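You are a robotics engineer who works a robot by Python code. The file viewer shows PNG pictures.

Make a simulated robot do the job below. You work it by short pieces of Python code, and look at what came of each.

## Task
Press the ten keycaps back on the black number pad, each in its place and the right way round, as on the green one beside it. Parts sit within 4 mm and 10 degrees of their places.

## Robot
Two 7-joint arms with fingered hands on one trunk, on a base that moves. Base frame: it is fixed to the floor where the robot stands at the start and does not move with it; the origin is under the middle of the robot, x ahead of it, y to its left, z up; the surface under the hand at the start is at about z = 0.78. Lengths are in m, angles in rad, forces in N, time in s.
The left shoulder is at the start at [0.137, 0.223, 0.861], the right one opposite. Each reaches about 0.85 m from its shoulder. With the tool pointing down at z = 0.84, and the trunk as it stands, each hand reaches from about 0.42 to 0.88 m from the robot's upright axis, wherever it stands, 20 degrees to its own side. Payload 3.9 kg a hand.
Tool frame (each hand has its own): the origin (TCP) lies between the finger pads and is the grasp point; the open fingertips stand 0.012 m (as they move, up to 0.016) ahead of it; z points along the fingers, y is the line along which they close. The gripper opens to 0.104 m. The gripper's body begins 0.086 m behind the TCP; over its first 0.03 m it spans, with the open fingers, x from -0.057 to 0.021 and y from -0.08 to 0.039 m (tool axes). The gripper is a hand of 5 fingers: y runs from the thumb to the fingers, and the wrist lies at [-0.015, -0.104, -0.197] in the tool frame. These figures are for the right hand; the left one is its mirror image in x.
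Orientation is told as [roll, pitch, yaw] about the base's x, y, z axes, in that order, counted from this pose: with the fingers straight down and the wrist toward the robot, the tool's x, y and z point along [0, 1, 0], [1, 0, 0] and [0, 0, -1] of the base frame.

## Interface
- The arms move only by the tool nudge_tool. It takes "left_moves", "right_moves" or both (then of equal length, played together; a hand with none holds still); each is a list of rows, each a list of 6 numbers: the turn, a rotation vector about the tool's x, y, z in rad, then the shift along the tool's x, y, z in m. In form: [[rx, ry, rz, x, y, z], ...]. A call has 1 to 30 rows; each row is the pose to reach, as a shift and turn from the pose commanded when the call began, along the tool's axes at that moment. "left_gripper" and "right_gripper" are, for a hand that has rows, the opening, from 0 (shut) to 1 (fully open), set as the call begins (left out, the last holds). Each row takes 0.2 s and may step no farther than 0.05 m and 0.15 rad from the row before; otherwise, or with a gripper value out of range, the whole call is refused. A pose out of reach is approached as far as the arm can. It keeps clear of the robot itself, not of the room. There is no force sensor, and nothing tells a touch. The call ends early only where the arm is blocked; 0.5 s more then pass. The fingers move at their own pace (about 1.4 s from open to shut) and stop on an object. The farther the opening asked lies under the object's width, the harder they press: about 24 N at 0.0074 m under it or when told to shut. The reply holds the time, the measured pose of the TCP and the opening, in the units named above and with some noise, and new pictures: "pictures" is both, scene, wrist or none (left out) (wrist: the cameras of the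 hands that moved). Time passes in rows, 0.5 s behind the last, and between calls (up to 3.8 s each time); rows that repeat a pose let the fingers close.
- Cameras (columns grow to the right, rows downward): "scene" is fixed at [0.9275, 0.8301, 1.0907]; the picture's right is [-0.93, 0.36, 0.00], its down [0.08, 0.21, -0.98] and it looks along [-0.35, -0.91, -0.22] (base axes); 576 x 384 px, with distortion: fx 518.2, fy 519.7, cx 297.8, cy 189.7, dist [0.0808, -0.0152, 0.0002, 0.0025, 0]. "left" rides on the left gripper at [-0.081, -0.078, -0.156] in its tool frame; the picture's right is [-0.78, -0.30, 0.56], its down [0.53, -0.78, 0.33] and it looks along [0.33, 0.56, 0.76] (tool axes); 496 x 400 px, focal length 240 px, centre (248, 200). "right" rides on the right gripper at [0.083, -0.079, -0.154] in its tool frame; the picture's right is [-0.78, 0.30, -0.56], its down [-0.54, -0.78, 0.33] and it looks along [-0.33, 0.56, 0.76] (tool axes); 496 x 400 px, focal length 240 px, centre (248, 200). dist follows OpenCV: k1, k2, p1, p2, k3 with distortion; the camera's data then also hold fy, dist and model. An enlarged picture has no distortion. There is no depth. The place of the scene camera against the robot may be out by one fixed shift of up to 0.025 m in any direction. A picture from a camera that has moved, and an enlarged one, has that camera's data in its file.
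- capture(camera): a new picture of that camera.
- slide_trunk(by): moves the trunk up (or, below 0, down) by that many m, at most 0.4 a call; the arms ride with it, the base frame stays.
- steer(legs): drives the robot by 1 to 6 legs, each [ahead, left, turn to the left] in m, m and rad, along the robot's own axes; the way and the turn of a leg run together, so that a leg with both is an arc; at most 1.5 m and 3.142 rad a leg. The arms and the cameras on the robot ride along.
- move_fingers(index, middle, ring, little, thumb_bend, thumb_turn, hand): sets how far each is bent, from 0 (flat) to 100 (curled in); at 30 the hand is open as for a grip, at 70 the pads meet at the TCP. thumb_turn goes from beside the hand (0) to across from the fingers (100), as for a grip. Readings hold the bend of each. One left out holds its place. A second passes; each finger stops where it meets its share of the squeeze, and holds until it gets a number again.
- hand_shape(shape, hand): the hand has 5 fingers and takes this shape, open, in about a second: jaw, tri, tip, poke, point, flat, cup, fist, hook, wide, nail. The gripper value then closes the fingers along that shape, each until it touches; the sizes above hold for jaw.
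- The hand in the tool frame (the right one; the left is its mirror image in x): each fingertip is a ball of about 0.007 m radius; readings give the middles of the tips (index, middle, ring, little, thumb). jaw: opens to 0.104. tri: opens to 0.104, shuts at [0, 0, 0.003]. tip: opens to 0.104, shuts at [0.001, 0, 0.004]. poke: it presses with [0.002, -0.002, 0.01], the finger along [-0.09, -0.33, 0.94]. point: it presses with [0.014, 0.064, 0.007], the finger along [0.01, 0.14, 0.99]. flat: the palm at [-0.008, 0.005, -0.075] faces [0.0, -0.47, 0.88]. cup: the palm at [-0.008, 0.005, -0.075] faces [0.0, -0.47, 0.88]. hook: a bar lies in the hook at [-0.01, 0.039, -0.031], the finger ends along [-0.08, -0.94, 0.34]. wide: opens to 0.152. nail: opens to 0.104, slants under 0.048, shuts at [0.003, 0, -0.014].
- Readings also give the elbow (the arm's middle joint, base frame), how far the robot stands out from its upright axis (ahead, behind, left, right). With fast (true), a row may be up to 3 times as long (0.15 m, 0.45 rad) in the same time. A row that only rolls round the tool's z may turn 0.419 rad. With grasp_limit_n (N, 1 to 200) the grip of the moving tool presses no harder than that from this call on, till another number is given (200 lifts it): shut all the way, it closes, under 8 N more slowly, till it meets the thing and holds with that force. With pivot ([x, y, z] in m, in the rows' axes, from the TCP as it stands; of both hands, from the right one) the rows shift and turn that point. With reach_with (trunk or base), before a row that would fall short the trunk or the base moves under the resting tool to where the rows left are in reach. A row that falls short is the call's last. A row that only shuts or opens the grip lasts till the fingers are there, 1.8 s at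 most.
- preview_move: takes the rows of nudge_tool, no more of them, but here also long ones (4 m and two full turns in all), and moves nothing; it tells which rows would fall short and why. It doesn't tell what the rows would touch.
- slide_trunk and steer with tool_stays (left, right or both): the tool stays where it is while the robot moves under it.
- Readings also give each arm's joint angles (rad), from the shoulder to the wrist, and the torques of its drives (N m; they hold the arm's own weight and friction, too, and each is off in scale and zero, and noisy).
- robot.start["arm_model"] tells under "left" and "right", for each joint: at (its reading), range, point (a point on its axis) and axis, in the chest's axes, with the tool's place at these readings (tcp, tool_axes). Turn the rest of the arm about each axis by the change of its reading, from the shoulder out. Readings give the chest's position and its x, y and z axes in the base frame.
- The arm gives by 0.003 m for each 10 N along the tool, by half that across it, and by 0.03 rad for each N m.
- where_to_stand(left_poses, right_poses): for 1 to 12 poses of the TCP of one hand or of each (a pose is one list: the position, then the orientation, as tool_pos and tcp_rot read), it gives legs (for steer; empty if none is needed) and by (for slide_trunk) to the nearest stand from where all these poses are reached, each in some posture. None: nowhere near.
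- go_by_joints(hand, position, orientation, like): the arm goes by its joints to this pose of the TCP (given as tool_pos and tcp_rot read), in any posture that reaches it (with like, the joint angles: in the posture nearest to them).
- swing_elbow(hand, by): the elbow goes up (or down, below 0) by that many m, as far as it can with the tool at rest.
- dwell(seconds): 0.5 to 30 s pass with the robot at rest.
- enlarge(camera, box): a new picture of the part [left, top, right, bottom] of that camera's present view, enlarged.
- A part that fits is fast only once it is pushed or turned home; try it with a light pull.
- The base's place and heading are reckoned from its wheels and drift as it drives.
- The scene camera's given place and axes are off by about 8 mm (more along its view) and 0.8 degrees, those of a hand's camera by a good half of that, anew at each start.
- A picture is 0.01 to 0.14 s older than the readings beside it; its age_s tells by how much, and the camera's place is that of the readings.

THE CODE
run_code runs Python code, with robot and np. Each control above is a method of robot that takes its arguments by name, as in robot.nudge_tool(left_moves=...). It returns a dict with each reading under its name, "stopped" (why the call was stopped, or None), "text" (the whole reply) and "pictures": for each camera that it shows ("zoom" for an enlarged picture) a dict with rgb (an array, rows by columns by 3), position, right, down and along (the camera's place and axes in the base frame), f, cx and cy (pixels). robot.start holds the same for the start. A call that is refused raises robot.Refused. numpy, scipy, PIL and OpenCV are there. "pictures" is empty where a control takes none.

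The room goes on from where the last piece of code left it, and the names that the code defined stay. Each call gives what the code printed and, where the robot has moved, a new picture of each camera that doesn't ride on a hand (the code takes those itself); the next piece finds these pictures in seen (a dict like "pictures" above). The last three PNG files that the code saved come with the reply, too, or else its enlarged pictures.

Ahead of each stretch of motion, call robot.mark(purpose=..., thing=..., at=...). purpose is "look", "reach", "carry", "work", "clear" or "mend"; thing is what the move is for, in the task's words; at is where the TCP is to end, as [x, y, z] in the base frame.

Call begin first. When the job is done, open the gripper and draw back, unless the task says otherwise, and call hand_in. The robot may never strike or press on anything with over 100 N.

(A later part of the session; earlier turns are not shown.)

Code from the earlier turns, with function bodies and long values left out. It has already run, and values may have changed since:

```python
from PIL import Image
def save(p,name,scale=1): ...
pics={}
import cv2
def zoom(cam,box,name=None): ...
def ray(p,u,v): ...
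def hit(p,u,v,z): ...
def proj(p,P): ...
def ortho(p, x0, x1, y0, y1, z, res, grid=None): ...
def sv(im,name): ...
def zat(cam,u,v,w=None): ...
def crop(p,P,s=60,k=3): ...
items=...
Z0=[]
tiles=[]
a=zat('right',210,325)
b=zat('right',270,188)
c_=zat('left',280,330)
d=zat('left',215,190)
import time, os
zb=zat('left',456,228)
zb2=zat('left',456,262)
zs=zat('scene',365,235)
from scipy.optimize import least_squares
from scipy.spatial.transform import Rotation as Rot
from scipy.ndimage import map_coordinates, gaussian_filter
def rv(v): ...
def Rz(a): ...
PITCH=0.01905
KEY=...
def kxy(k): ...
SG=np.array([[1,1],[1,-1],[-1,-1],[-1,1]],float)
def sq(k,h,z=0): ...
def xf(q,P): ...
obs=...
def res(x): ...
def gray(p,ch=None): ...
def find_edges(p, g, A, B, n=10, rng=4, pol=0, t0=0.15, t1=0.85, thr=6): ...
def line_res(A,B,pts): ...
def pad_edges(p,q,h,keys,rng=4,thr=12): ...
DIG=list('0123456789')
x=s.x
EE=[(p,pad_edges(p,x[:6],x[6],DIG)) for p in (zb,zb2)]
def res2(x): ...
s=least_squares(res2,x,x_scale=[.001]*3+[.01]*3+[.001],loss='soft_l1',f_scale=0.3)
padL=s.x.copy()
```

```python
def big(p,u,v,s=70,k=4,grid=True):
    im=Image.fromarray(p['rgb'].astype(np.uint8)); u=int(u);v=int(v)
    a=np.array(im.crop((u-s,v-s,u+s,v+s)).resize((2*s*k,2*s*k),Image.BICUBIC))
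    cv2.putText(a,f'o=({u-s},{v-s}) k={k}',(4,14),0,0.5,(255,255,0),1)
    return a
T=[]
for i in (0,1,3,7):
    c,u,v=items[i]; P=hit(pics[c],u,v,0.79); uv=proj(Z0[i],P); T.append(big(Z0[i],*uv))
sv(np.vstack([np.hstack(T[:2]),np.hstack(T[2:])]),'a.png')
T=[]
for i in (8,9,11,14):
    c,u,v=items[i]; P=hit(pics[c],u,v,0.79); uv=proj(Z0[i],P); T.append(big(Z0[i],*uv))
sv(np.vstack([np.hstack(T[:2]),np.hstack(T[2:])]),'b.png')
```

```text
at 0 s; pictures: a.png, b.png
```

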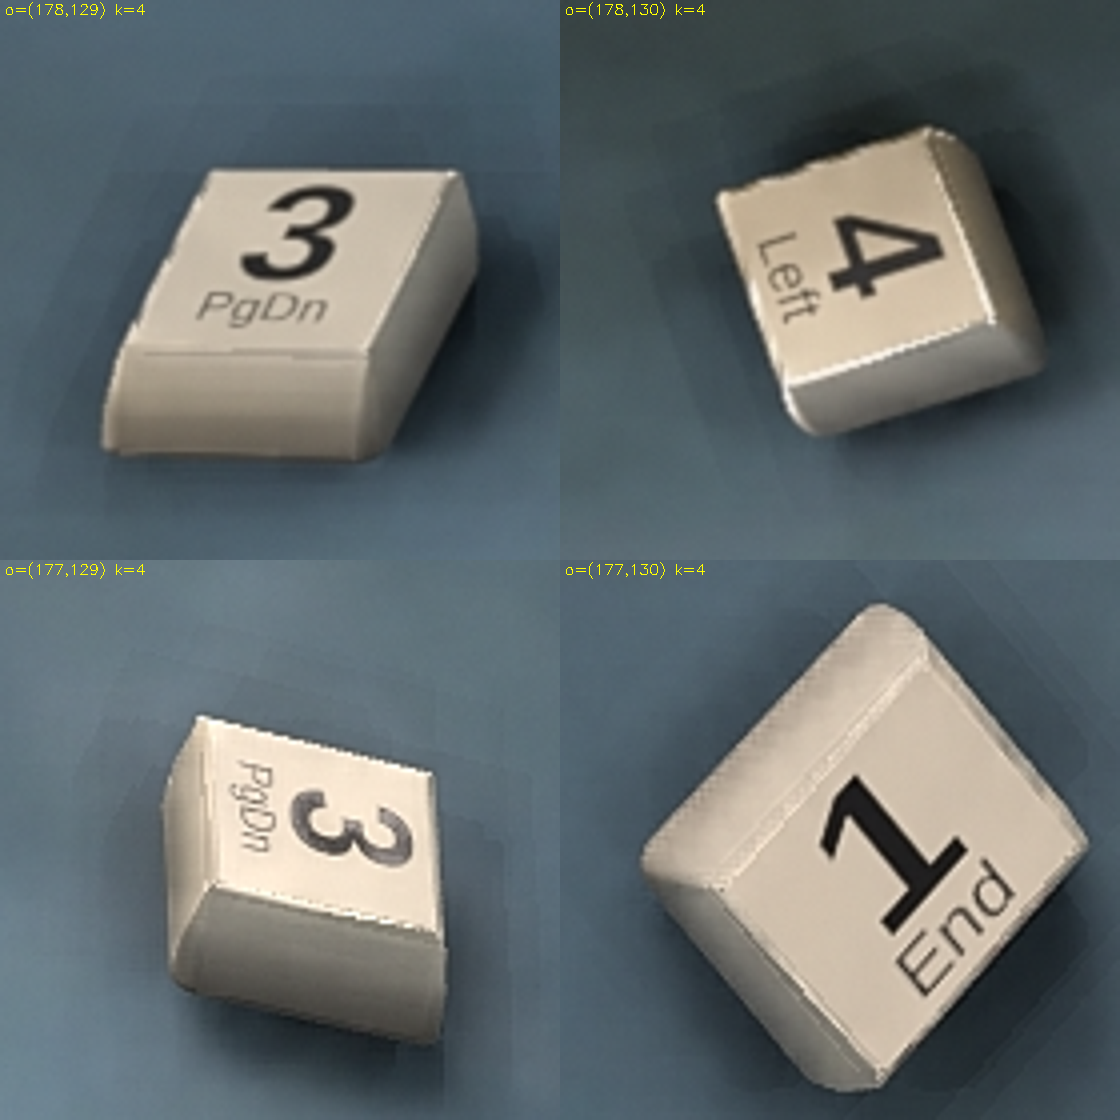

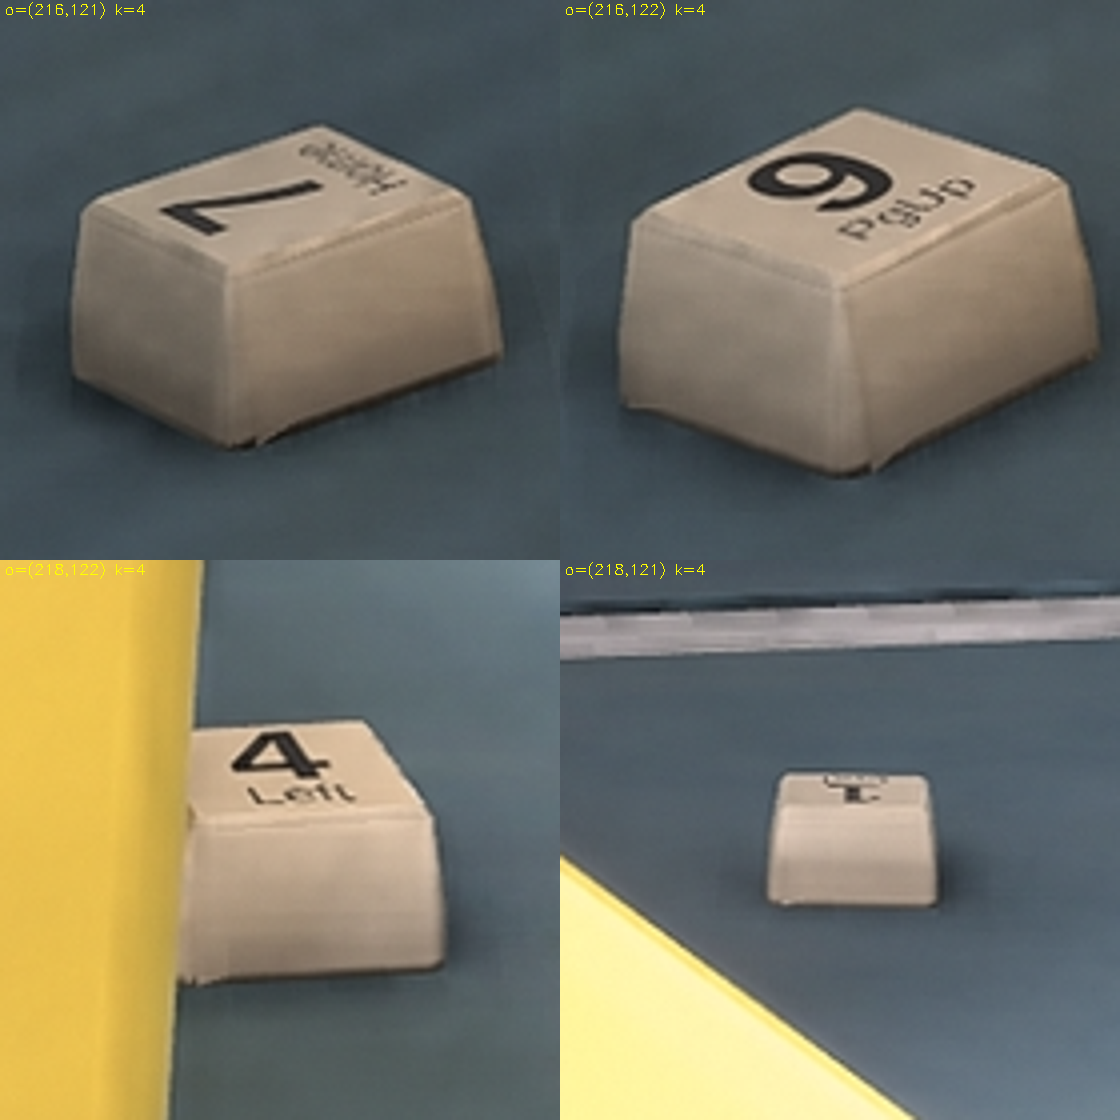

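```python
def corr(p,c):
    # c: 3 shift (in camera axes) + 3 rot (camera axes)
    M=np.array([p['right'],p['down'],p['along']]).T
    U,_,Vt=np.linalg.svd(M); M=U@Vt
    q=dict(p); q['position']=p['position']+M@c[:3]; M=M@rv(c[3:6]); q['right'],q['down'],q['along']=M.T
    return q
def T4(o,pts): return np.array(pts,float)/4+o
capobs=[('3','left',Z0[0],[0,1,2,3],T4((178,129),[(211,170),(457,171),(369,354),(128,353)])),
('4','left',Z0[1],[0,1,2,3],T4((178,130),[(372,130),(434,323),(224,391),(156,195)])),
('3','right',Z0[3],[0,1,2,3],T4((177,129),[(434,212),(441,376),(211,325),(200,155)])),
('1','right',Z0[7],[0,1,2,3],T4((177,130),[(152,329),(366,90),(530,285),(318,521)])),
('7','scene',Z0[8],[0,1,2,3],T4((216,121),[(228,276),(85,205),(320,124),(470,198)])),
('9','scene',Z0[9],[0,1,2,3],T4((216,122),[(77,215),(300,108),(509,183),(280,285)])),
('4','scene',Z0[11],[1,2],T4((218,122),[(365,160),(433,255)])),
('1','scene',Z0[14],[0,1,2,3],T4((218,121),[(369,247),(217,247),(219,212),(366,213)]))]
# from the first tile sheet (3x, 100 px crops)
def T3(i,pts):
    c,u,v=items[i]; uv=proj(Z0[i],hit(pics[c],u,v,0.79)); return (np.array(pts,float)-[300*(i%4),300*(i//4)])/3+[int(uv[0]-50),int(uv[1]-50)]
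capobs+=[('5','right',Z0[4],[0,1,2,3],T3(4,[(278,463),(166,516),(80,399),(192,346)])),
('8','right',Z0[5],[0,1,2,3],T3(5,[(492,379),(555,476),(482,508),(418,407)])),
('2','right',Z0[6],[0,1,2,3],T3(6,[(846,469),(779,507),(721,409),(783,376)])),
('7','left',Z0[2],[0,1],T3(2,[(686,208),(742,112)])),
('0','scene',Z0[10],[0,1,3],None),
('8','scene',Z0[13],[1,2],T3(13,[(420,1038),(560,1040)])),
]
capobs=[c for c in capobs if c[4] is not None and not(c[0]=='8' and c[1]=='scene')]
c0={'3':(.74,-.07,-55),'4':(.59,.17,-97),'1':(.415,-.33,70),'7':(.93,.11,27),'9':(.9,.19,-48),'5':(.7,-.21,-113),'8':(.83,-.29,-25),'2':(.83,-.335,-110)}
names=list(c0)
stem_s={'7':(482,416),'4':(606,408),'1':(731,400),'0':(853,393),'8':(438,376),'5':(562,368),'2':(684,361),'9':(397,338),'6':(519,330),'3':(639,323)}
sq_s=[('7',1,(417,453)),('8',1,(378,412)),('8',0,(412,444)),('6',1,(459,366)),('6',0,(492,397)),('3',1,(578,359)),('3',0,(613,390)),('5',1,(499,405)),('5',0,(534,436)),('2',1,(620,398)),('2',0,(657,428)),('0',1,(788,430))]
def unpack(x):
    return dict(left=x[0:6],right=x[6:12],scene=x[12:18]),x[18:22],x[22],x[23],x[24],x[25],x[26:].reshape(-1,3)
def resB(x):
    C,q,zt,ax,ay,hs,cp=unpack(x); o=[]
    for c in('left','right'): o+= [C[c][:3]/0.003,C[c][3:]/0.005]
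    o+=[C['scene'][:3]/0.015,C['scene'][3:]/0.01]
    for p,E in EE:
        pc=corr(p,C['left'])
        for k,i,pts in E:
            uv=proj(pc,xf(q,sq(k,0.007))); o.append(line_res(uv[i],uv[(i+1)%4],pts).mean(keepdims=True)/0.2)
    ps=corr(zs,C['scene'])
    for k,uv in stem_s.items(): o.append((proj(ps,xf(q,kxy(k)+[0,0,hs]))-np.array(uv)/2)/1.)
    for k,i,uv in sq_s: o.append((proj(ps,xf(q,sq(k,0.007)[i]))-np.array(uv)/2)/1.)
    for k,c,p,idx,uv in capobs:
        t=cp[names.index(k)]
        P=xf(np.array([t[0],t[1],zt,t[2]]),np.c_[SG*[ax,ay],np.zeros(4)])[idx]
        o.append((proj(corr(p,C[c]),P)-uv).ravel()/1.)
    return np.concatenate(o)
x0=np.r_[np.zeros(18),padL[:4],0.796,0.0075,0.0075,0.007,np.array([[a,b,np.radians(c)] for a,b,c in c0.values()]).ravel()]
s=least_squares(resB,x0,x_scale=0.001,loss='soft_l1')
C,q,zt,ax,ay,hs,cp=unpack(s.x)
cov=np.linalg.inv(s.jac.T@s.jac); sd=np.sqrt(np.diag(cov))
print(C,q,zt,ax,ay,hs,sep='\n'); print(sd[:26]); print(s.fun.std())
for n,t in zip(names,cp): print(n,t[:2],np.degrees(t[2]))
CAL={k:v.copy() for k,v in C.items()}; PAD=q.copy(); CAP={n:np.array([t[0],t[1],zt,t[2]]) for n,t in zip(names,cp)}
```

```text
{'left': array([-0.0014,  0.0029,  0.0008,  0.0007, -0.0027,  0.009 ]), 'right': array([ 0.0047,  0.0005,  0.0006,  0.0033,  0.0051, -0.0063]), 'scene': array([-0.0021,  0.0064, -0.0025, -0.0023,  0.0072, -0.0087])}
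[ 0.4983  0.0573  0.7967 -0.1548]
0.7946467680860219
0.007568316090226024
0.007548923728193621
0.007585845266881471
[0.0027 0.0038 0.0027 0.0031 0.0026 0.0046 0.0049 0.0027 0.0026 0.0051 0.007  0.0055 0.006  0.0035 0.0039 0.0014 0.0049 0.0017 0.0032 0.0033 0.0029 0.0049
 0.0029 0.0001 0.0001 0.0001]
0.6407819183710822
3 [ 0.74   -0.0732] -55.08532974898126
4 [0.5891 0.1731] -102.20987723400098
1 [ 0.4181 -0.3375] 66.92466098463953
7 [0.9234 0.1134] 29.364256577008963
9 [0.8953 0.1968] -52.71456287662242
5 [ 0.7031 -0.2142] -114.4916094638314
8 [ 0.8414 -0.295 ] -27.627853929656055
2 [ 0.8409 -0.3432] -116.7057481912879
at 0 s; pictures: none, as the robot has not moved
```

```python
CA=0.00755; CB=0.009; CH=0.010
def capseg(a=None,b=None,h=None):
    a=a or CA;b=b or CB;h=h or CH
    t=np.c_[SG*a,np.zeros(4)]; bt=np.c_[SG*b,-h*np.ones(4)]
    return [(t[i],t[(i+1)%4]) for i in range(4)]+[(bt[i],bt[(i+1)%4]) for i in range(4)]+[(t[i],bt[i]) for i in range(4)]
def over(p,segs,cen=None,s=70,k=4,col=(0,255,0)):
    if cen is None: cen=proj(p,np.mean([a for a,b in segs],0))
    u,v=int(cen[0]),int(cen[1]); a=big(p,u,v,s,k)
    for sg in segs:
        A,B=[(proj(p,P)-[u-s,v-s])*k-.5 for P in sg[:2]]
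        cv2.line(a,tuple((A*16).astype(int).tolist()),tuple((B*16).astype(int).tolist()),sg[2] if len(sg)>2 else col,1,cv2.LINE_AA,4)
    return a
def segs_at(q,S): return [(xf(q,a),xf(q,b)) for a,b in S]
T=[over(corr(Z0[8],CAL['scene']),segs_at(CAP['7'],capseg())),over(corr(Z0[9],CAL['scene']),segs_at(CAP['9'],capseg())),over(corr(Z0[7],CAL['right']),segs_at(CAP['1'],capseg()))]
ps=corr(zs,CAL['scene'])
HT=0.0138
def seat(k,h=None): return np.r_[xf(PAD,kxy(k)+[0,0,HT if h is None else h]),PAD[3]]
T.append(over(ps,segs_at(seat('.'),capseg())+segs_at(seat('-'),capseg()),proj(ps,seat('=')[:3])+[0,10]))
sv(np.vstack([np.hstack(T[:2]),np.hstack(T[2:])]),'a.png')
```

```text
at 0 s; pictures: a.png
```

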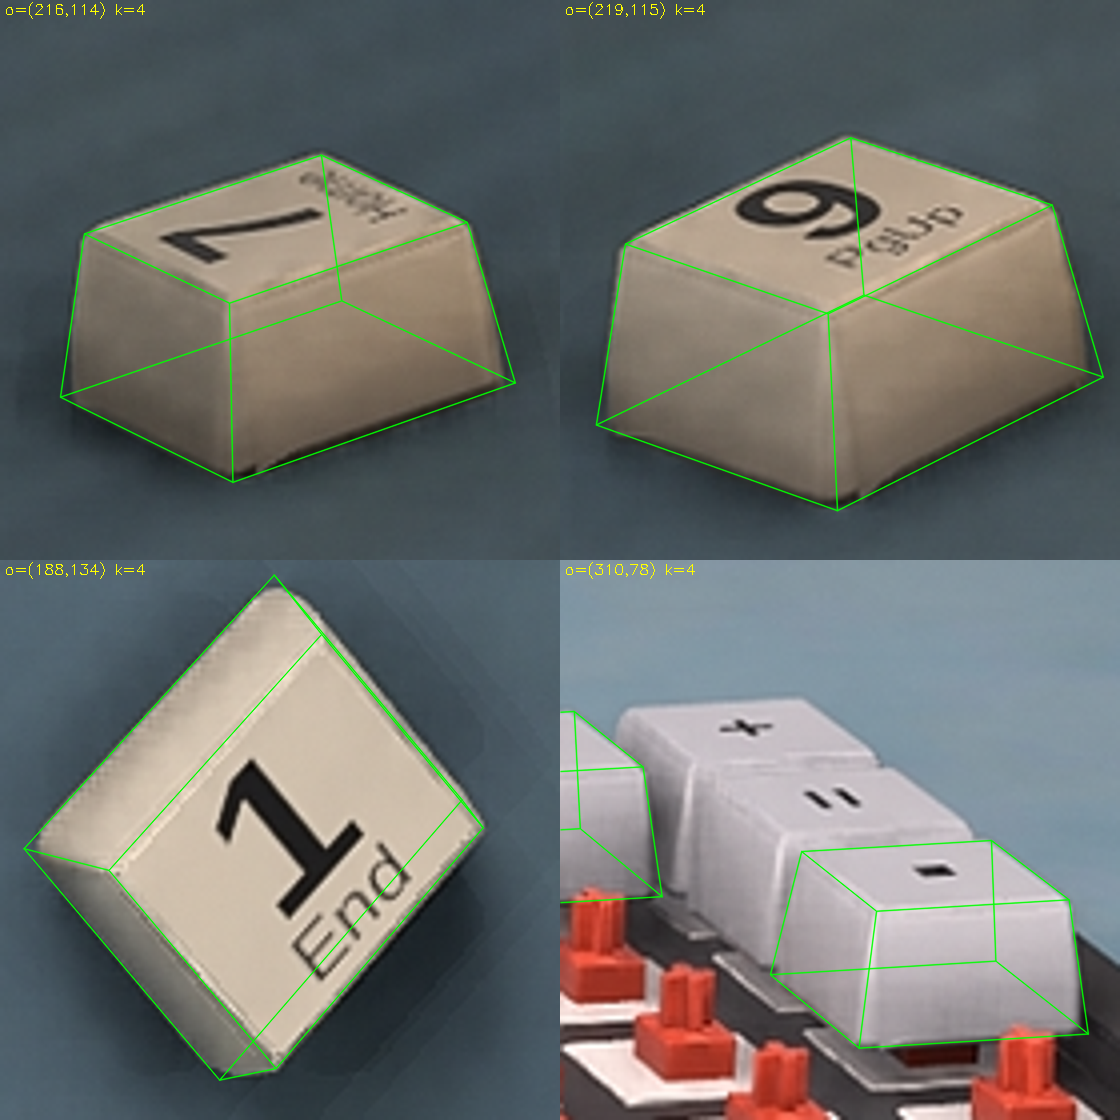

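```python
R0=np.array([[0,1,0],[1,0,0],[0,0,-1.]]).T
def Rtool(rpy): return Rot.from_euler('xyz',rpy).as_matrix()@R0
def rpy_of(R): return Rot.from_matrix(R@R0.T).as_euler('xyz')
AM=robot.start['arm_model']
def fk(h,q,chest,full=False):
    m=AM[h]; R=np.eye(3); t=np.zeros(3); pts=[];axs=[]
    for i in range(7):
        a=np.array(m['axis'][i]); a=a/np.linalg.norm(a); p=np.array(m['point'][i])
        pts.append(R@p+t); axs.append(R@a)
        Ri=rv(a*(q[i]-m['at'][i])); t=R@(p-Ri@p)+t; R=R@Ri
    cp,cR=chest
    P=cR@(R@np.array(m['tcp'])+t)+cp; Rt=cR@R@np.array(m['tool_axes']).T
    if full: return P,Rt,np.array(pts)@cR.T+cp,np.array(axs)@cR.T
    return P,Rt
def chest_of(r): return np.array(r['chest position']),np.array(r['chest axes']).T
CH0=chest_of(robot.start)
for h in('left','right'): 
    P,R=fk(h,robot.start[h+'_joint angles'],CH0); print(P,rpy_of(R))
def ik(h,P,R,chest,q0,iters=80):
    lo,hi=np.array(AM[h]['range']).T; q=np.clip(np.array(q0,float),lo,hi)
    for it in range(iters):
        p,r,pts,axs=fk(h,q,chest,True)
        e=np.r_[P-p,0.3*Rot.from_matrix(R@r.T).as_rotvec()]
        if np.linalg.norm(e)<3e-4: return q,True
        J=np.vstack([np.cross(axs,p-pts).T,0.3*axs.T]); free=np.ones(7,bool)
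        for _ in range(3):
            Jf=J*free; dq=Jf.T@np.linalg.solve(Jf@Jf.T+1e-4*np.eye(6),e)
            bad=((q<=lo+1e-6)&(dq<0))|((q>=hi-1e-6)&(dq>0))
            if not bad.any(): break
            free&=~bad
        dq*=min(1,0.3/np.abs(dq).max()); q=np.clip(q+dq,lo,hi)
    return q,False
def yaw_range(h,P,chest,tilt=0):
    q0=robot.start[h+'_joint angles']; out={}
    q,ok=ik(h,np.array(P),Rtool([0,tilt,0]),chest,q0)
    for sgn in(1,-1):
        qq=q.copy()
        for y in range(0,200,10):
            qq,ok=ik(h,np.array(P),Rtool([0,tilt,np.radians(sgn*y)]),chest,qq,30); out[sgn*y]=ok
    return ''.join(('#' if out[y] else '.')+('|' if y%90==0 else '') for y in sorted(out))
CAP['0']=np.array([0.53,0.39,zt,np.radians(178)]); CAP['6']=np.array([0.465,-0.045,zt,np.radians(-47)])
print('cols: -190..190; | after -180,-90,0,90,180')
for h in('right','left'):
    print(h,'pad',yaw_range(h,[0.498,0.057,0.815],CH0))
    for k in DIG: print(h,k,'  ',yaw_range(h,[*CAP[k][:2],0.797],CH0))
```

```text
[0.5207 0.2194 1.0739] [ 0.0004 -0.0031  0.0003]
[ 0.5029 -0.281   1.021 ] [-0.0002 -0.001   0.0002]
cols: -190..190; | after -180,-90,0,90,180
right pad ##|###..####|#########|#######..|.........|.
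right 0    ..|.........|.........|.........|.........|.
right 1    ##|.........|...######|###......|......###|.
right 2    ..|.........|....####.|.........|.........|.
right 3    ..|.........|.########|###......|.........|.
right 4    ..|.........|.....####|######...|.........|.
right 5    ..|......###|#########|###......|.........|.
right 6    ##|#########|#########|#######..|.........|.
right 7    ..|.........|.........|.........|.........|.
right 8    ..|.........|....####.|.........|.........|.
right 9    ..|.........|.........|.........|.........|.
left pad ##|#########|#########|#########|###......|.
left 0    ..|..#######|#########|#########|######...|.
left 1    ..|.........|.........|.........|.........|.
left 2    ..|.........|.........|.........|.........|.
code11:32: RuntimeWarning: divide by zero encountered in scalar divide
  dq*=min(1,0.3/np.abs(dq).max()); q=np.clip(q+dq,lo,hi)
left 3    ..|.........|.########|###......|.........|.
left 4    ##|#########|#########|#########|#####....|.
left 5    ..|.........|.........|.........|.........|.
left 6    ##|#########|#########|#########|##.......|.
left 7    ..|.........|.........|.........|.........|.
left 8    ..|.........|.........|.........|.........|.
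left 9    ..|.........|.........|.........|.........|.
at 0 s; pictures: none, as the robot has not moved
```

```python
def pose6(P,yawdeg,pitch=0): return [float(P[0]),float(P[1]),float(P[2]),0,float(pitch),float(np.radians(yawdeg))]
def wts(**k):
    try:
        r=robot.where_to_stand(**k); return r['text']
    except Exception as e: return 'ERR '+str(e)
def cp_(k,z=0.797): return [*CAP[k][:2],z]
PP=[0.498,0.057,0.815]
for h,k,y,yp in [('left','7',29,-9),('left','7',-61,-99),('left','9',-53,-9),('left','9',37,81),('left','0',88,-99),('left','0',-92,81),('left','4',-102,-9),('left','4',-12,81),('right','8',-28,-9),('right','2',-27,81),('right','5',-24,81),('right','3',35,81),('right','3',-55,-9),('right','1',67,-9),('right','6',43,81)]:
    print(h,k,y,yp,'| pick:',wts(**{h+'_poses':[pose6(cp_(k),y)]}),'| both:',wts(**{h+'_poses':[pose6(cp_(k),y),pose6(PP,yp)]}))
ps0=corr(pics['scene'],CAL['scene'])
def hity(p,u,v,y):
    o,d=ray(p,u,v); return o+d*(y-o[1])/d[1]
for uv,y in [((878,305),-0.12),((930,470),-0.11),((1090,370),0.13),((1100,555),0.11),((997,520),-0.05),((830,155),-0.06)]:
    print(uv,hity(ps0,uv[0]/2,uv[1]/2,y))
for uv in [(700,360),(900,490),(1150,648)]: print('edge',hit(ps0,uv[0]/2,uv[1]/2,0.7847))
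for uv in [(235,380),(20,765)]: print('wall',hit(ps0,uv[0]/2,uv[1]/2,0.7847))
```

```text
left 7 29 -9 | pick: legs: [[0.225, 0.0, 0.0], [0.0, 0.0, -0.262]]
by: 0.1 | both: legs: [[0.225, 0.225, 0.0], [0.0, 0.0, -0.524]]
by: 0.1
left 7 -61 -99 | pick: legs: [[0.225, 0.0, 0.0], [0.0, 0.0, -0.524]]
by: 0.1 | both: legs: [[0.3, 0.225, 0.0], [0.0, 0.0, -0.262]]
by: 0.1
left 9 -53 -9 | pick: legs: [[0.225, 0.0, 0.0], [0.0, 0.0, -0.262]]
by: 0.1 | both: legs: [[0.225, 0.225, 0.0], [0.0, 0.0, -0.262]]
by: 0.1
left 9 37 81 | pick: legs: [[0.225, 0.0, 0.0]]
by: 0.1 | both: legs: [[0.225, 0.0, 0.0]]
by: 0.1
left 0 88 -99 | pick: legs: []
by: 0.0 | both: legs: []
by: 0.0
left 0 -92 81 | pick: legs: []
by: 0.0 | both: legs: []
by: 0.0
left 4 -102 -9 | pick: legs: []
by: 0.0 | both: legs: []
by: 0.0
left 4 -12 81 | pick: legs: []
by: 0.0 | both: legs: []
by: 0.0
right 8 -28 -9 | pick: legs: [[0.075, 0.0, 0.0], [0.0, 0.0, 0.262]]
by: 0.0 | both: legs: [[0.075, 0.0, 0.0], [0.0, 0.0, 0.262]]
by: 0.0
right 2 -27 81 | pick: legs: [[0.075, -0.075, 0.0], [0.0, 0.0, 0.262]]
by: 0.0 | both: legs: [[0.075, -0.075, 0.0], [0.0, 0.0, 0.262]]
by: 0.0
right 5 -24 81 | pick: legs: []
by: 0.0 | both: legs: []
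by: 0.0
right 3 35 81 | pick: legs: [[0.075, 0.0, 0.0]]
by: 0.0 | both: legs: [[0.075, 0.0, 0.0]]
by: 0.0
right 3 -55 -9 | pick: legs: [[0.075, 0.075, 0.0]]
by: 0.0 | both: legs: [[0.075, 0.15, 0.0]]
by: 0.0
right 1 67 -9 | pick: legs: []
by: 0.0 | both: legs: []
by: 0.0
right 6 43 81 | pick: legs: []
by: 0.0 | both: legs: []
by: 0.0
(878, 305) [ 0.2192 -0.12    0.9091]
(930, 470) [ 0.1383 -0.11    0.7127]
(1090, 370) [0.1746 0.13   0.8845]
(1100, 555) [0.1139 0.11   0.6912]
(997, 520) [ 0.0909 -0.05    0.667 ]
(830, 155) [ 0.3337 -0.06    1.0717]
edge [ 0.2665 -0.449   0.7847]
edge [0.3548 0.1112 0.7847]
edge [0.3976 0.4031 0.7847]
wall [ 0.8832 -0.5278  0.7847]
wall [1.0197 0.3015 0.7847]
at 0 s; pictures: scene
```

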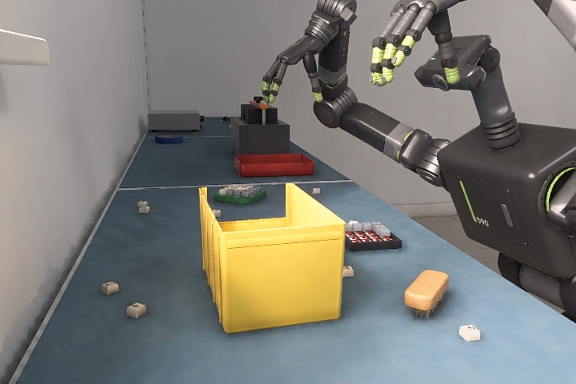

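```python
ST=robot.start
CMD={h:(np.array(ST[h+'_tool_pos']),Rtool(ST[h+'_tcp_rot'])) for h in('left','right')}
def rel(h,P,R,base=None):
    P0,Rr=base or CMD[h]
    return list(map(float,np.r_[Rot.from_matrix(Rr.T@R).as_rotvec(),Rr.T@(np.array(P)-P0)]))
def prev(h,*poses):
    try: return robot.preview_move(**{h+'_moves':[rel(h,P,R) for P,R in poses]})
    except robot.Refused as e: return {'text':'REF '+str(e)}
for P,y in [([0.52,0.22,1.3],0),([0.7,0.22,1.2],0),([0.8,0.22,1.0],0),([0.84,0.22,0.8],0),([0.9,0.22,0.8],0),([0.498,0.057,0.815],-9),([0.40,0.057,0.815],-9),([0.35,0.057,0.815],-9)]:
    r=prev('left',(P,Rtool([0,0,np.radians(y)]))); print(P,y,r['text'],'\n')
print(r.keys())
```

```text
[0.52, 0.22, 1.3] 0 left hand would fall short: row 1 (row 1: joint 1, 6 at its end (1 is at the shoulder); short by 0.159 m and 0.0 rad; the last pose is in reach with the trunk moved by 0.15 m; with reach_with the robot looks for a place from which the rows are in reach)
left fingertips at the last pose, as now bent (base frame): [[0.577, 0.214, 1.297], [0.578, 0.231, 1.296], [0.579, 0.248, 1.3], [0.576, 0.263, 1.319], [0.46, 0.22, 1.298]] 

[0.7, 0.22, 1.2] 0 left hand would fall short: row 1 (row 1: the arm is stretched; short by 0.076 m and 0.0 rad; the last pose is in reach with the trunk moved by 0.2 m; with reach_with the robot looks for a place from which the rows are in reach)
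left fingertips at the last pose, as now bent (base frame): [[0.757, 0.215, 1.197], [0.758, 0.232, 1.196], [0.759, 0.249, 1.2], [0.756, 0.264, 1.219], [0.64, 0.22, 1.198]] 

[0.8, 0.22, 1.0] 0 left hand would fall short: row 1 (row 1: the arm is stretched; short by 0.029 m and 0.0 rad; no clear posture reaches the last pose from here; it does with the base 0.1 m ahead and 0.0 to the left; it does with the tool turned by [0.367, -0.367, 0.0] rad about the base axes; with reach_with the robot looks for a place from which the rows are in reach)
left fingertips at the last pose, as now bent (base frame): [[0.857, 0.215, 0.997], [0.858, 0.232, 0.996], [0.859, 0.249, 1.0], [0.856, 0.264, 1.019], [0.74, 0.22, 0.998]] 

[0.84, 0.22, 0.8] 0 every row is in reach
left fingertips at the last pose, as now bent (base frame): [[0.897, 0.215, 0.797], [0.898, 0.232, 0.796], [0.899, 0.249, 0.8], [0.896, 0.264, 0.819], [0.78, 0.221, 0.798]] 

[0.9, 0.22, 0.8] 0 left hand would fall short: row 1 (row 1: the arm is stretched; short by 0.061 m and 0.0 rad; no clear posture reaches the last pose from here; it does with the base 0.1 m ahead and 0.0 to the left; it does with the tool turned by [0.0, -0.524, 0.0] rad about the base axes; with reach_with the robot looks for a place from which the rows are in reach)
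left fingertips at the last pose, as now bent (base frame): [[0.957, 0.215, 0.797], [0.958, 0.232, 0.796], [0.959, 0.249, 0.8], [0.956, 0.264, 0.819], [0.84, 0.221, 0.798]] 

[0.498, 0.057, 0.815] -9 every row is in reach
left fingertips at the last pose, as now bent (base frame): [[0.554, 0.042, 0.812], [0.557, 0.059, 0.811], [0.561, 0.076, 0.815], [0.56, 0.091, 0.834], [0.439, 0.066, 0.813]] 

[0.4, 0.057, 0.815] -9 left hand would fall short: row 1 (row 1: the arm would meet the robot's body; short by 0.088 m and 0.035 rad; the last pose is in reach with the trunk moved by 0.05 m; with reach_with the robot looks for a place from which the rows are in reach)
left fingertips at the last pose, as now bent (base frame): [[0.456, 0.042, 0.812], [0.459, 0.059, 0.811], [0.463, 0.075, 0.815], [0.462, 0.091, 0.834], [0.341, 0.066, 0.813]] 

[0.35, 0.057, 0.815] -9 left hand would fall short: row 1 (row 1: the arm would meet the robot's body; short by 0.103 m and 0.035 rad; the last pose is in reach with the trunk moved by 0.15 m; with reach_with the robot looks for a place from which the rows are in reach)
left fingertips at the last pose, as now bent (base frame): [[0.406, 0.042, 0.812], [0.409, 0.059, 0.811], [0.413, 0.075, 0.815], [0.412, 0.091, 0.834], [0.291, 0.066, 0.813]] 

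dict_keys(['stopped', 'text', 'left hand would fall short', 'left fingertips at the last pose, as now bent (base frame)', 'pictures'])
at 0 s; pictures: scene
```

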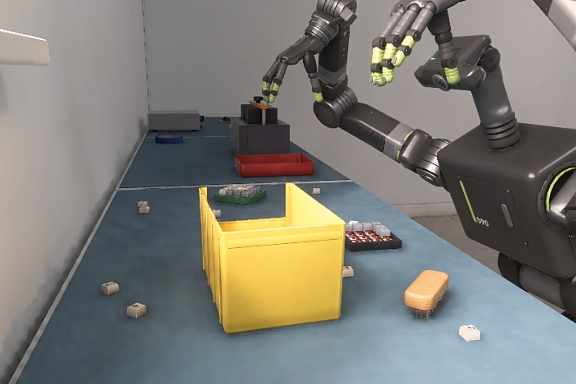

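```python
import re
def reach_info(h,P,y):
    t=prev(h,(P,Rtool([0,0,np.radians(y)])))['text'].split('\n')[0]
    if 'every row' in t: return 0.0
    m=re.search(r'in reach with the trunk moved by (-?[\d.]+)',t)
    if m: return float(m.group(1))
    if 'no clear posture' in t: return None
    return 'posture'
t0=time.time()
for z in (0.80,0.9,1.0,1.1,1.2,1.3):
    lo,hi=0.55,0.9; last=None
    for i in range(6):
        m=(lo+hi)/2; a=reach_info('left',[m,0.22,z],0)
        if a is None: hi=m
        else: lo=m; last=a
    print(z,round(lo,3),last,time.time()-t0)
```

```text
0.8 0.856 0.0 1.057302713394165
0.9 0.829 0.0 2.1269798278808594
1.0 0.785 0.05 3.145814895629883
1.1 0.747 0.2 4.727639198303223
1.2 0.73 0.35 6.475981950759888
1.3 0.698 0.35 7.795343637466431
at 0 s; pictures: scene
```

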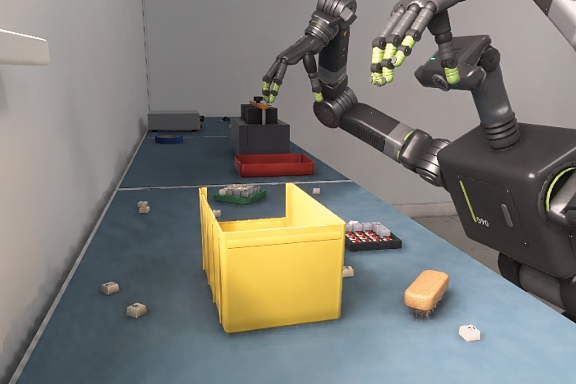

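```python
a=zoom('left',[300,300,496,400]); b=zoom('scene',[400,180,576,340])
save(a,'a.png',2); save(b,'b.png',1.5)
print(wts(left_poses=[pose6(cp_('7'),29),pose6(cp_('9'),-53),pose6(PP,-9)],right_poses=[pose6(cp_('8'),-28),pose6(cp_('2'),-27),pose6(PP,81),pose6(PP,-9)]))
```

```text
legs: [[0.3, 0.15, 0.0], [0.0, 0.0, -0.262]]
by: 0.3
at 0 s; pictures: scene, a.png, b.png
```

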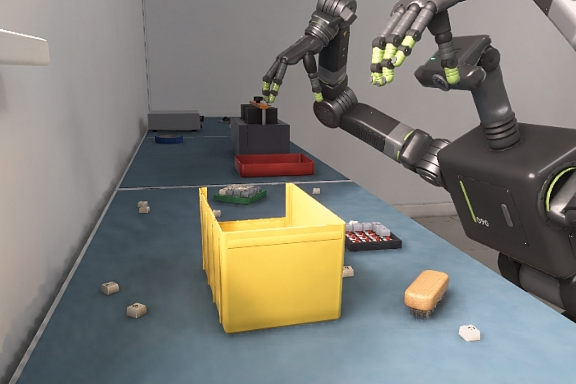

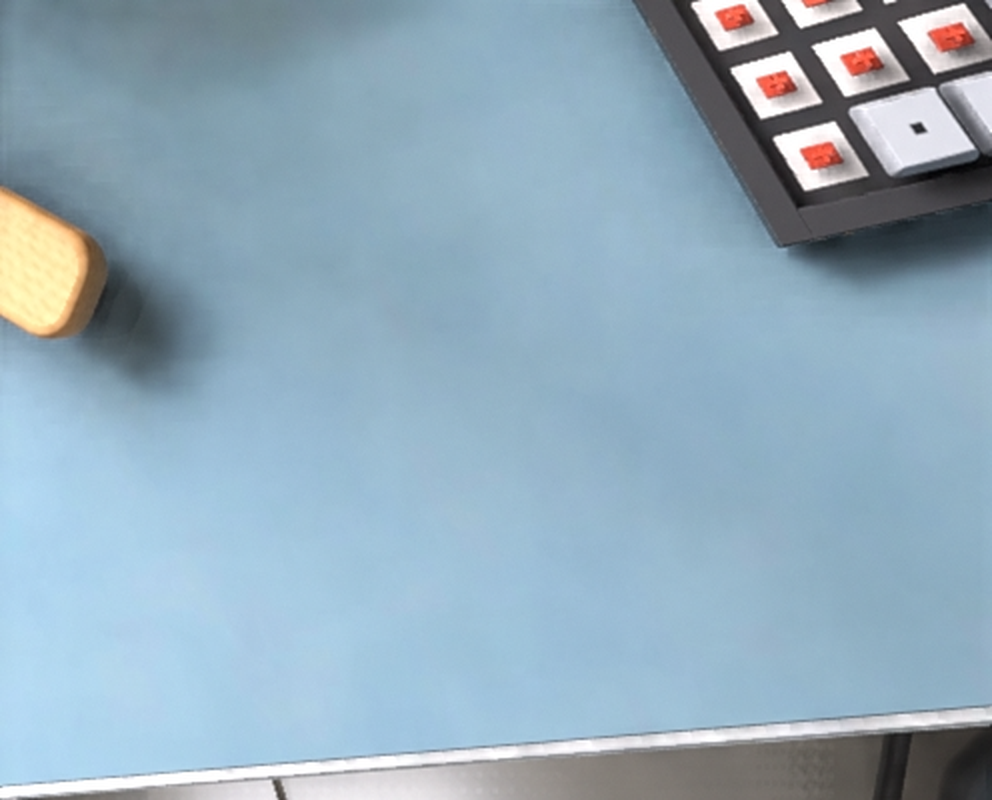

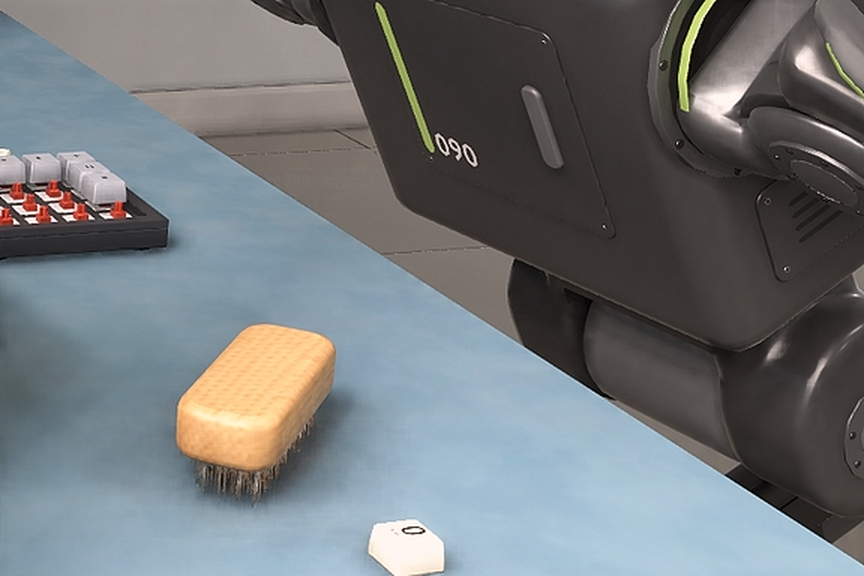

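```python
def unit(v): v=np.asarray(v,float); return v/np.linalg.norm(v)
def ang_about(a,u,v):
    u=u-a*(a@u); v=v-a*(a@v); return np.arctan2(a@np.cross(u,v),u@v)
def rod(a,t):
    K=np.array([[0,-a[2],a[1]],[a[2],0,-a[0]],[-a[1],a[0],0]]); return np.eye(3)+np.sin(t)*K+(1-np.cos(t))*K@K
def dec3(a1,a2,a3,R):
    # R = e(a1,t1) e(a2,t2) e(a3,t3)
    v=R@a3; u=a3; c=a1@a2
    al=(c*(a2@u)-a1@v)/(c*c-1); be=(c*(a1@v)-a2@u)/(c*c-1); cr=np.cross(a1,a2)
    g2=max(0,(1-al*al-be*be-2*al*be*c)/(cr@cr)); out=[]
    for s in(1,-1):
        z=al*a1+be*a2+s*np.sqrt(g2)*cr
        t2=ang_about(a2,u,z); t1=ang_about(a1,z,v); R3=(rod(a1,t1)@rod(a2,t2)).T@R
        w=unit(np.cross(a3,a2)); out.append(np.array([t1,t2,ang_about(a3,w,R3@w)]))
    return out
GEO={}
for h in AM:
    m=AM[h]; A=[unit(a) for a in m['axis']]; Pn=np.array(m['point']); Rt=np.array(m['tool_axes']).T; U,_,Vt=np.linalg.svd(Rt); Rt=U@Vt
    q4s=np.linspace(0.2,2.513,200); ds=np.array([np.linalg.norm(rod(A[3],q-m['at'][3])@(Pn[5]-Pn[3])+Pn[3]-Pn[1]) for q in q4s])
    GEO[h]=dict(A=A,S=Pn[1],E=Pn[3],W=Pn[5],Rt=Rt,wt=Rt.T@(Pn[5]-np.array(m['tcp'])),at=np.array(m['at']),rng=np.array(m['range']),q4s=q4s,ds=ds)
def ik_all(h,P,R,chest,n=36):
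    g=GEO[h]; cp,cR=chest; Wb=np.array(P)+R@g['wt']; W=cR.T@(Wb-cp); Rc=cR.T@R; d=np.linalg.norm(W-g['S'])
    if d>g['ds'][0] or d<g['ds'][-1]: return []
    q4=np.interp(-d,-g['ds'],g['q4s']); A=g['A']; R4=rod(A[3],q4-g['at'][3])
    w0=unit(R4@(g['W']-g['E'])+g['E']-g['S']); w1=unit(W-g['S']); cr=np.cross(w0,w1)
    Ra=rod(unit(cr),np.arctan2(np.linalg.norm(cr),w0@w1)); out=[]; mid=g['rng'].mean(1)
    for sw in np.linspace(-np.pi,np.pi,n,endpoint=False):
        Rs=rod(w1,sw)@Ra; E=cR@(g['S']+Rs@(g['E']-g['S']))+cp
        ws=dec3(A[4],A[5],A[6],(Rs@R4).T@Rc@g['Rt'].T)
        for a in dec3(A[0],A[1],A[2],Rs):
            for b in ws:
                q=np.r_[a,q4-g['at'][3],b]+g['at']; q=(q-mid+np.pi)%(2*np.pi)-np.pi+mid
                mg=np.minimum(q-g['rng'][:,0],g['rng'][:,1]-q)
                if mg.min()>-0.01: out.append((q,E,mg.min(),d))
    return out
def chest_guess(by,base=(0,0,0)):
    sx=np.interp(by,[0,.05,.2,.35],[.137,.12,.059,.028]); pit=np.radians(np.interp(by,[0,.2,.35],[27.2,12,4]))
    cR=rv([0,pit,0]); cp=np.array([sx,0,0.861+by])-cR@[0.0368,0,0]
    return Rz(base[2])@cp+[base[0],base[1],0],Rz(base[2])@cR
def best(h,P,yaw,chest,n=24):
    sg=1 if h=='left' else -1
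    S=[s for s in ik_all(h,P,Rtool([0,0,np.radians(yaw)]),chest,n) if s[0][5]*sg<0 and s[1][2]>0.86 and sg*(chest[1].T@(s[1]-chest[0]))[1]>0.15]
    return max(S,key=lambda s:s[2]) if S else None
def rng_str(h,P,chest):
    o=''
    for y in range(-189,172,15):
        b=best(h,P,y,chest,18); o+=('.' if b is None else '#' if b[2]>0.1 else '+')+('|' if (y+9)%90==0 else '')
    return o
print(GEO['left']['wt'],GEO['left']['ds'][[0,-1]])
print('| after -189,-99,-9,81,171')
for by,base in[(0,(0,0,0)),(0.1,(0,0,0)),(0.15,(0.15,0,0)),(0.12,(0.12,0,-0.15))]:
    ch=chest_guess(by,base); print('---',by,base)
    for h,ks in(('right','653218'),('left','4079')):
        print(h[0],'pad',rng_str(h,PP,ch))
        for k in ks: print(h[0],k,' ',rng_str(h,cp_(k),ch))
```

```text
[ 0.015  -0.1044 -0.1972] [0.6309 0.2341]
| after -189,-99,-9,81,171
--- 0 (0, 0, 0)
r pad #|+.....|..+###|######|######|
r 6   #|###++#|++####|#####+|######|
r 5   .|....++|######|##+###|#.....|
r 3   .|......|.#####|##+###|......|
r 2   .|......|....##|......|......|
r 1   #|#+####|##++++|######|######|
r 8   .|......|...###|#.....|......|
l pad #|######|######|####++|#++++#|
l 4   .|++####|######|######|##+...|
l 0   .|++####|######|######|###+..|
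l 7   .|......|......|......|......|
l 9   .|......|......|......|......|
--- 0.1 (0, 0, 0)
r pad #|#.....|..####|######|######|
r 6   #|######|######|####+#|######|
r 5   .|.....#|######|######|......|
r 3   .|......|..####|##+##.|......|
r 2   .|......|......|......|......|
r 1   #|######|##++++|+#####|######|
r 8   .|......|......|......|......|
l pad #|######|######|######|#++###|
l 4   +|+#####|######|######|###..+|
l 0   #|######|######|######|####.#|
l 7   .|......|......|......|......|
l 9   .|......|......|......|......|
--- 0.15 (0.15, 0, 0)
r pad #|###+..|....##|######|######|
r 6   #|######|####+.|.....+|######|
r 5   #|######|######|######|######|
r 3   .|....+#|######|###.##|#####.|
r 2   .|.....#|######|#####.|......|
r 1   #|###+..|......|...+##|######|
r 8   .|.....#|######|#####.|......|
l pad #|######|#+....|.+#+.+|######|
l 4   #|######|#####+|+#####|++####|
l 0   #|######|######|+++++#|##+.+#|
l 7   .|......|...###|###...|......|
l 9   .|......|..####|#####.|......|
--- 0.12 (0.12, 0, -0.15)
r pad #|......|.....#|######|######|
r 6   #|######|######|++++#+|######|
r 5   .|..+###|######|##+###|####..|
r 3   .|......|.#####|######|##....|
r 2   .|......|.#####|###...|......|
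r 1   #|#####+|......|..+###|######|
r 8   .|......|.#####|####..|......|
l pad #|######|#+....|..++++|######|
l 4   #|######|####++|++####|.++###|
l 0   #|######|######|+++++#|###.+#|
l 7   .|......|..####|####..|......|
l 9   .|......|..####|######|......|
at 0 s; pictures: none, as the robot has not moved
```

```python
def show(h,P,yaw,chest):
    sg=1 if h=='left' else -1
    S=[s for s in ik_all(h,P,Rtool([0,0,np.radians(yaw)]),chest,72) if s[0][5]*sg<0 and s[1][2]>0.88 and sg*(chest[1].T@(s[1]-chest[0]))[1]>0.15 and s[0][2]<0.6]
    if not S: return 'none'
    o=[]
    for lab,sub in(('q7-',[s for s in S if s[0][6]<0]),('q7+',[s for s in S if s[0][6]>=0])):
        if sub:
            b=max(sub,key=lambda s:s[2]); o.append(f'{lab} {b[0].round(2)} E{b[1].round(2)} m{b[2]:.2f} d{b[3]:.2f}')
    return ' || '.join(o)
for by in (0.1,):
    ch=chest_guess(by)
    for y in(-54,-9,36,60,81): print('R pad',y,show('right',PP,y,ch))
    for k,ys in(('6',(-47,43)),('5',(-24.5,-114.5)),('3',(35,-55)),('1',(67,-23,-113))):
        for y in ys: print('R',k,y,show('right',cp_(k),y,ch))
    for y in(-189,-99,-9,81): print('L pad',y,show('left',PP,y,ch))
    for k,ys in(('4',(-102,-12)),('0',(88,-92,-2,-182)),('6',(-47,-137)),('3',(-55,))):
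        for y in ys: print('L',k,y,show('left',cp_(k),y,ch))
```

```text
R pad -54 q7- [ 2.37 -0.15 -1.88  1.52 -1.47  1.77 -0.66] E[ 0.39 -0.16  1.1 ] m0.24 d0.48
R pad -9 q7- [ 2.33  0.09 -1.81  1.86 -1.83  1.48 -1.2 ] E[ 0.4  -0.23  1.09] m0.49 d0.41
R pad 36 q7- [ 2.35  0.32 -1.87  1.95 -1.85  0.95 -1.97] E[ 0.39 -0.31  1.09] m0.56 d0.39
R pad 60 q7- [ 2.27  0.4  -1.83  1.87 -1.58  0.78 -2.63] E[ 0.39 -0.33  1.07] m0.37 d0.41 || q7+ [ 2.79  0.06 -2.46  1.87 -0.45  0.19  2.92] E[ 0.32 -0.23  1.2 ] m0.08 d0.41
R pad 81 q7+ [ 2.51  0.27 -2.17  1.74 -0.7   0.52  2.66] E[ 0.37 -0.3   1.13] m0.34 d0.44
R 6 -47 q7- [ 2.52  0.12 -2.03  2.   -1.51  1.55 -0.6 ] E[ 0.37 -0.24  1.14] m0.45 d0.38
R 6 43 q7- [ 2.64  0.54 -2.27  2.22 -1.85  0.57 -2.06] E[ 0.32 -0.38  1.14] m0.29 d0.32
R 5 -24.5 q7- [ 2.12  0.58 -1.81  1.41 -2.    1.3  -1.8 ] E[ 0.38 -0.39  1.02] m0.71 d0.50
R 5 -114.5 none
R 3 35 q7+ [ 2.35  0.17 -2.48  1.02 -0.56  0.58  2.9 ] E[ 0.4  -0.27  1.09] m0.08 d0.57
R 3 -55 q7- [ 1.98 -0.09 -1.59  0.61 -2.16  1.65 -1.52] E[ 0.42 -0.17  0.98] m0.32 d0.61
R 1 67 q7+ [ 0.34  2.03 -0.22  2.04 -0.59  0.82  1.96] E[ 0.12 -0.52  1.1 ] m0.48 d0.36
R 1 -23 q7- [ 0.23  2.55 -0.19  2.51 -2.16  0.6  -1.17] E[ 0.15 -0.41  1.23] m0.01 d0.24
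R 1 -113 q7- [ 2.65  0.86 -2.37  2.1  -1.36  1.83 -0.17] E[ 0.27 -0.46  1.1 ] m0.18 d0.35
L pad -189 q7- [ 2.34  0.11 -2.14  1.22  2.6  -1.77 -2.43] E[0.4  0.24 1.09] m0.23 d0.54
L pad -99 q7- [ 1.96  0.67 -1.48  1.74  2.04 -1.18 -0.71] E[0.37 0.41 0.98] m0.77 d0.44
L pad -9 q7+ [ 1.89  0.58 -1.37  2.17  1.03 -1.63  1.36] E[0.38 0.39 0.96] m0.35 d0.33
L pad 81 q7+ [ 2.61 -0.04 -2.23  1.65  2.06 -1.58  2.7 ] E[0.36 0.19 1.16] m0.31 d0.46
L 4 -102 q7- [ 1.99  0.7  -1.6   1.28  2.23 -1.38 -1.25] E[0.36 0.42 0.98] m0.62 d0.53
L 4 -12 q7+ [ 1.69  0.84 -1.18  1.93  1.03 -1.39  0.83] E[0.33 0.45 0.92] m0.58 d0.39
L 0 88 q7+ [ 2.48  0.92 -2.23  1.82  1.38 -1.75  2.31] E[0.28 0.47 1.07] m0.25 d0.42
L 0 -92 q7- [ 2.18  1.15 -1.86  1.3   2.33 -1.5  -1.5 ] E[0.25 0.51 1.  ] m0.50 d0.53
L 0 -2 q7+ [ 0.93  1.27 -0.32  1.99  1.16 -1.36  0.47] E[0.17 0.53 0.89] m0.52 d0.38
L 0 -182 q7- [ 2.35  0.69 -2.34  1.12  2.22 -1.96 -2.94] E[0.34 0.42 1.06] m0.05 d0.56
L 6 -47 q7+ [ 1.68  0.38 -1.22  2.07  1.05 -1.44  0.77] E[0.4  0.33 0.9 ] m0.44 d0.36
L 6 -137 q7- [ 2.    0.26 -1.59  1.45  2.26 -1.37 -1.26] E[0.42 0.29 0.99] m0.60 d0.50
L 3 -55 q7- [ 1.96 -0.16 -1.56  0.35  1.89 -1.05 -0.52] E[0.42 0.15 0.98] m0.24 d0.63
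at 0 s; pictures: none, as the robot has not moved
```

```python
robot.mark(purpose='reach',thing='keycap 5',at=[0.703,-0.214,0.797])
r=robot.slide_trunk(by=0.1,tool_stays='both'); print(r['text'])
r=robot.hand_shape(shape='tip',hand='right'); print(r['text'])
ST=r
```

```text
time_s: 2.3
left_tool_pos: [0.5243, 0.2202, 1.072]
left_tcp_rot: [0.0, 0.002, -0.001]
left_finger_gap: 0.1036
left_shape: jaw
left_bend: [30.0, 30.0, 30.0, 30.0, 30.0, 97.0]
left_fingertips: [[-0.0059, 0.0578, 0.0026], [0.0112, 0.0593, 0.0039], [0.0277, 0.0593, 0.0003], [0.0432, 0.0573, -0.0196], [-0.0002, -0.0589, 0.0022]]
left_joint angles: [2.358, 0.84, -1.342, 1.737, 1.518, -1.724, 0.883]
left_joint torques: [12.6, -2.72, 6.19, -1.22, -0.8, 0.42, 0.35]
left_elbow: [0.2783, 0.4552, 1.1097]
right_tool_pos: [0.5057, -0.2805, 1.0183]
right_tcp_rot: [0.001, 0.004, 0.001]
right_finger_gap: 0.1035
right_shape: jaw
right_bend: [30.0, 30.0, 30.0, 30.0, 30.0, 97.0]
right_fingertips: [[0.0058, 0.0574, 0.0029], [-0.0115, 0.0595, 0.0041], [-0.0274, 0.0592, 0.0001], [-0.0427, 0.0572, -0.0192], [0.0, -0.059, 0.0018]]
right_joint angles: [2.204, 1.065, -1.257, 1.906, -1.667, 1.686, -2.327]
right_joint torques: [11.57, -3.62, 5.97, -2.02, -0.47, -0.53, 0.04]
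right_elbow: [0.2422, -0.4979, 1.0603]
trunk travel left (down, up): [-0.125, 0.266]
robot x, y, heading: [-0.0012, 0.0034, -0.002]
stands out: [0.601, 0.44, 0.527, 0.574]
chest position: [0.0453, -0.0003, 0.9993]
chest axes: [[0.9668, 0.0001, -0.2556], [0.0, 1.0, 0.0003], [0.2556, -0.0003, 0.9668]]
time_s: 3.2
left_tool_pos: [0.5242, 0.2202, 1.0724]
left_tcp_rot: [0.0, 0.0, -0.001]
left_finger_gap: 0.1036
left_shape: jaw
left_bend: [30.0, 30.0, 30.0, 30.0, 30.0, 97.0]
left_fingertips: [[-0.0059, 0.0578, 0.0026], [0.0112, 0.0593, 0.0039], [0.0277, 0.0593, 0.0003], [0.0432, 0.0573, -0.0196], [-0.0002, -0.0589, 0.0022]]
left_joint angles: [2.358, 0.84, -1.342, 1.737, 1.518, -1.724, 0.883]
left_joint torques: [12.63, -4.13, 5.7, -1.79, -0.82, 0.47, 0.29]
left_elbow: [0.2783, 0.4552, 1.1097]
right_tool_pos: [0.5059, -0.2804, 1.0183]
right_tcp_rot: [0.001, 0.002, 0.001]
right_finger_gap: 0.0976
right_shape: tip
right_bend: [31.0, 91.0, 92.0, 92.0, 30.0, 97.0]
right_fingertips: [[0.001, 0.0582, 0.0017], [-0.0084, -0.0032, -0.0434], [-0.0255, -0.0078, -0.0505], [-0.0355, -0.0088, -0.0547], [0.0, -0.059, 0.0018]]
right_joint angles: [2.203, 1.065, -1.257, 1.908, -1.669, 1.686, -2.325]
right_joint torques: [10.58, -3.01, 5.51, -1.79, -0.53, -0.62, -0.05]
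right_elbow: [0.2422, -0.4979, 1.0603]
trunk travel left (down, up): [-0.125, 0.266]
robot x, y, heading: [-0.0013, 0.0034, -0.002]
stands out: [0.601, 0.44, 0.527, 0.574]
chest position: [0.0452, -0.0003, 0.9994]
chest axes: [[0.9668, 0.0001, -0.2555], [0.0, 1.0, 0.0003], [0.2555, -0.0003, 0.9668]]
at 4 s; pictures: scene
```

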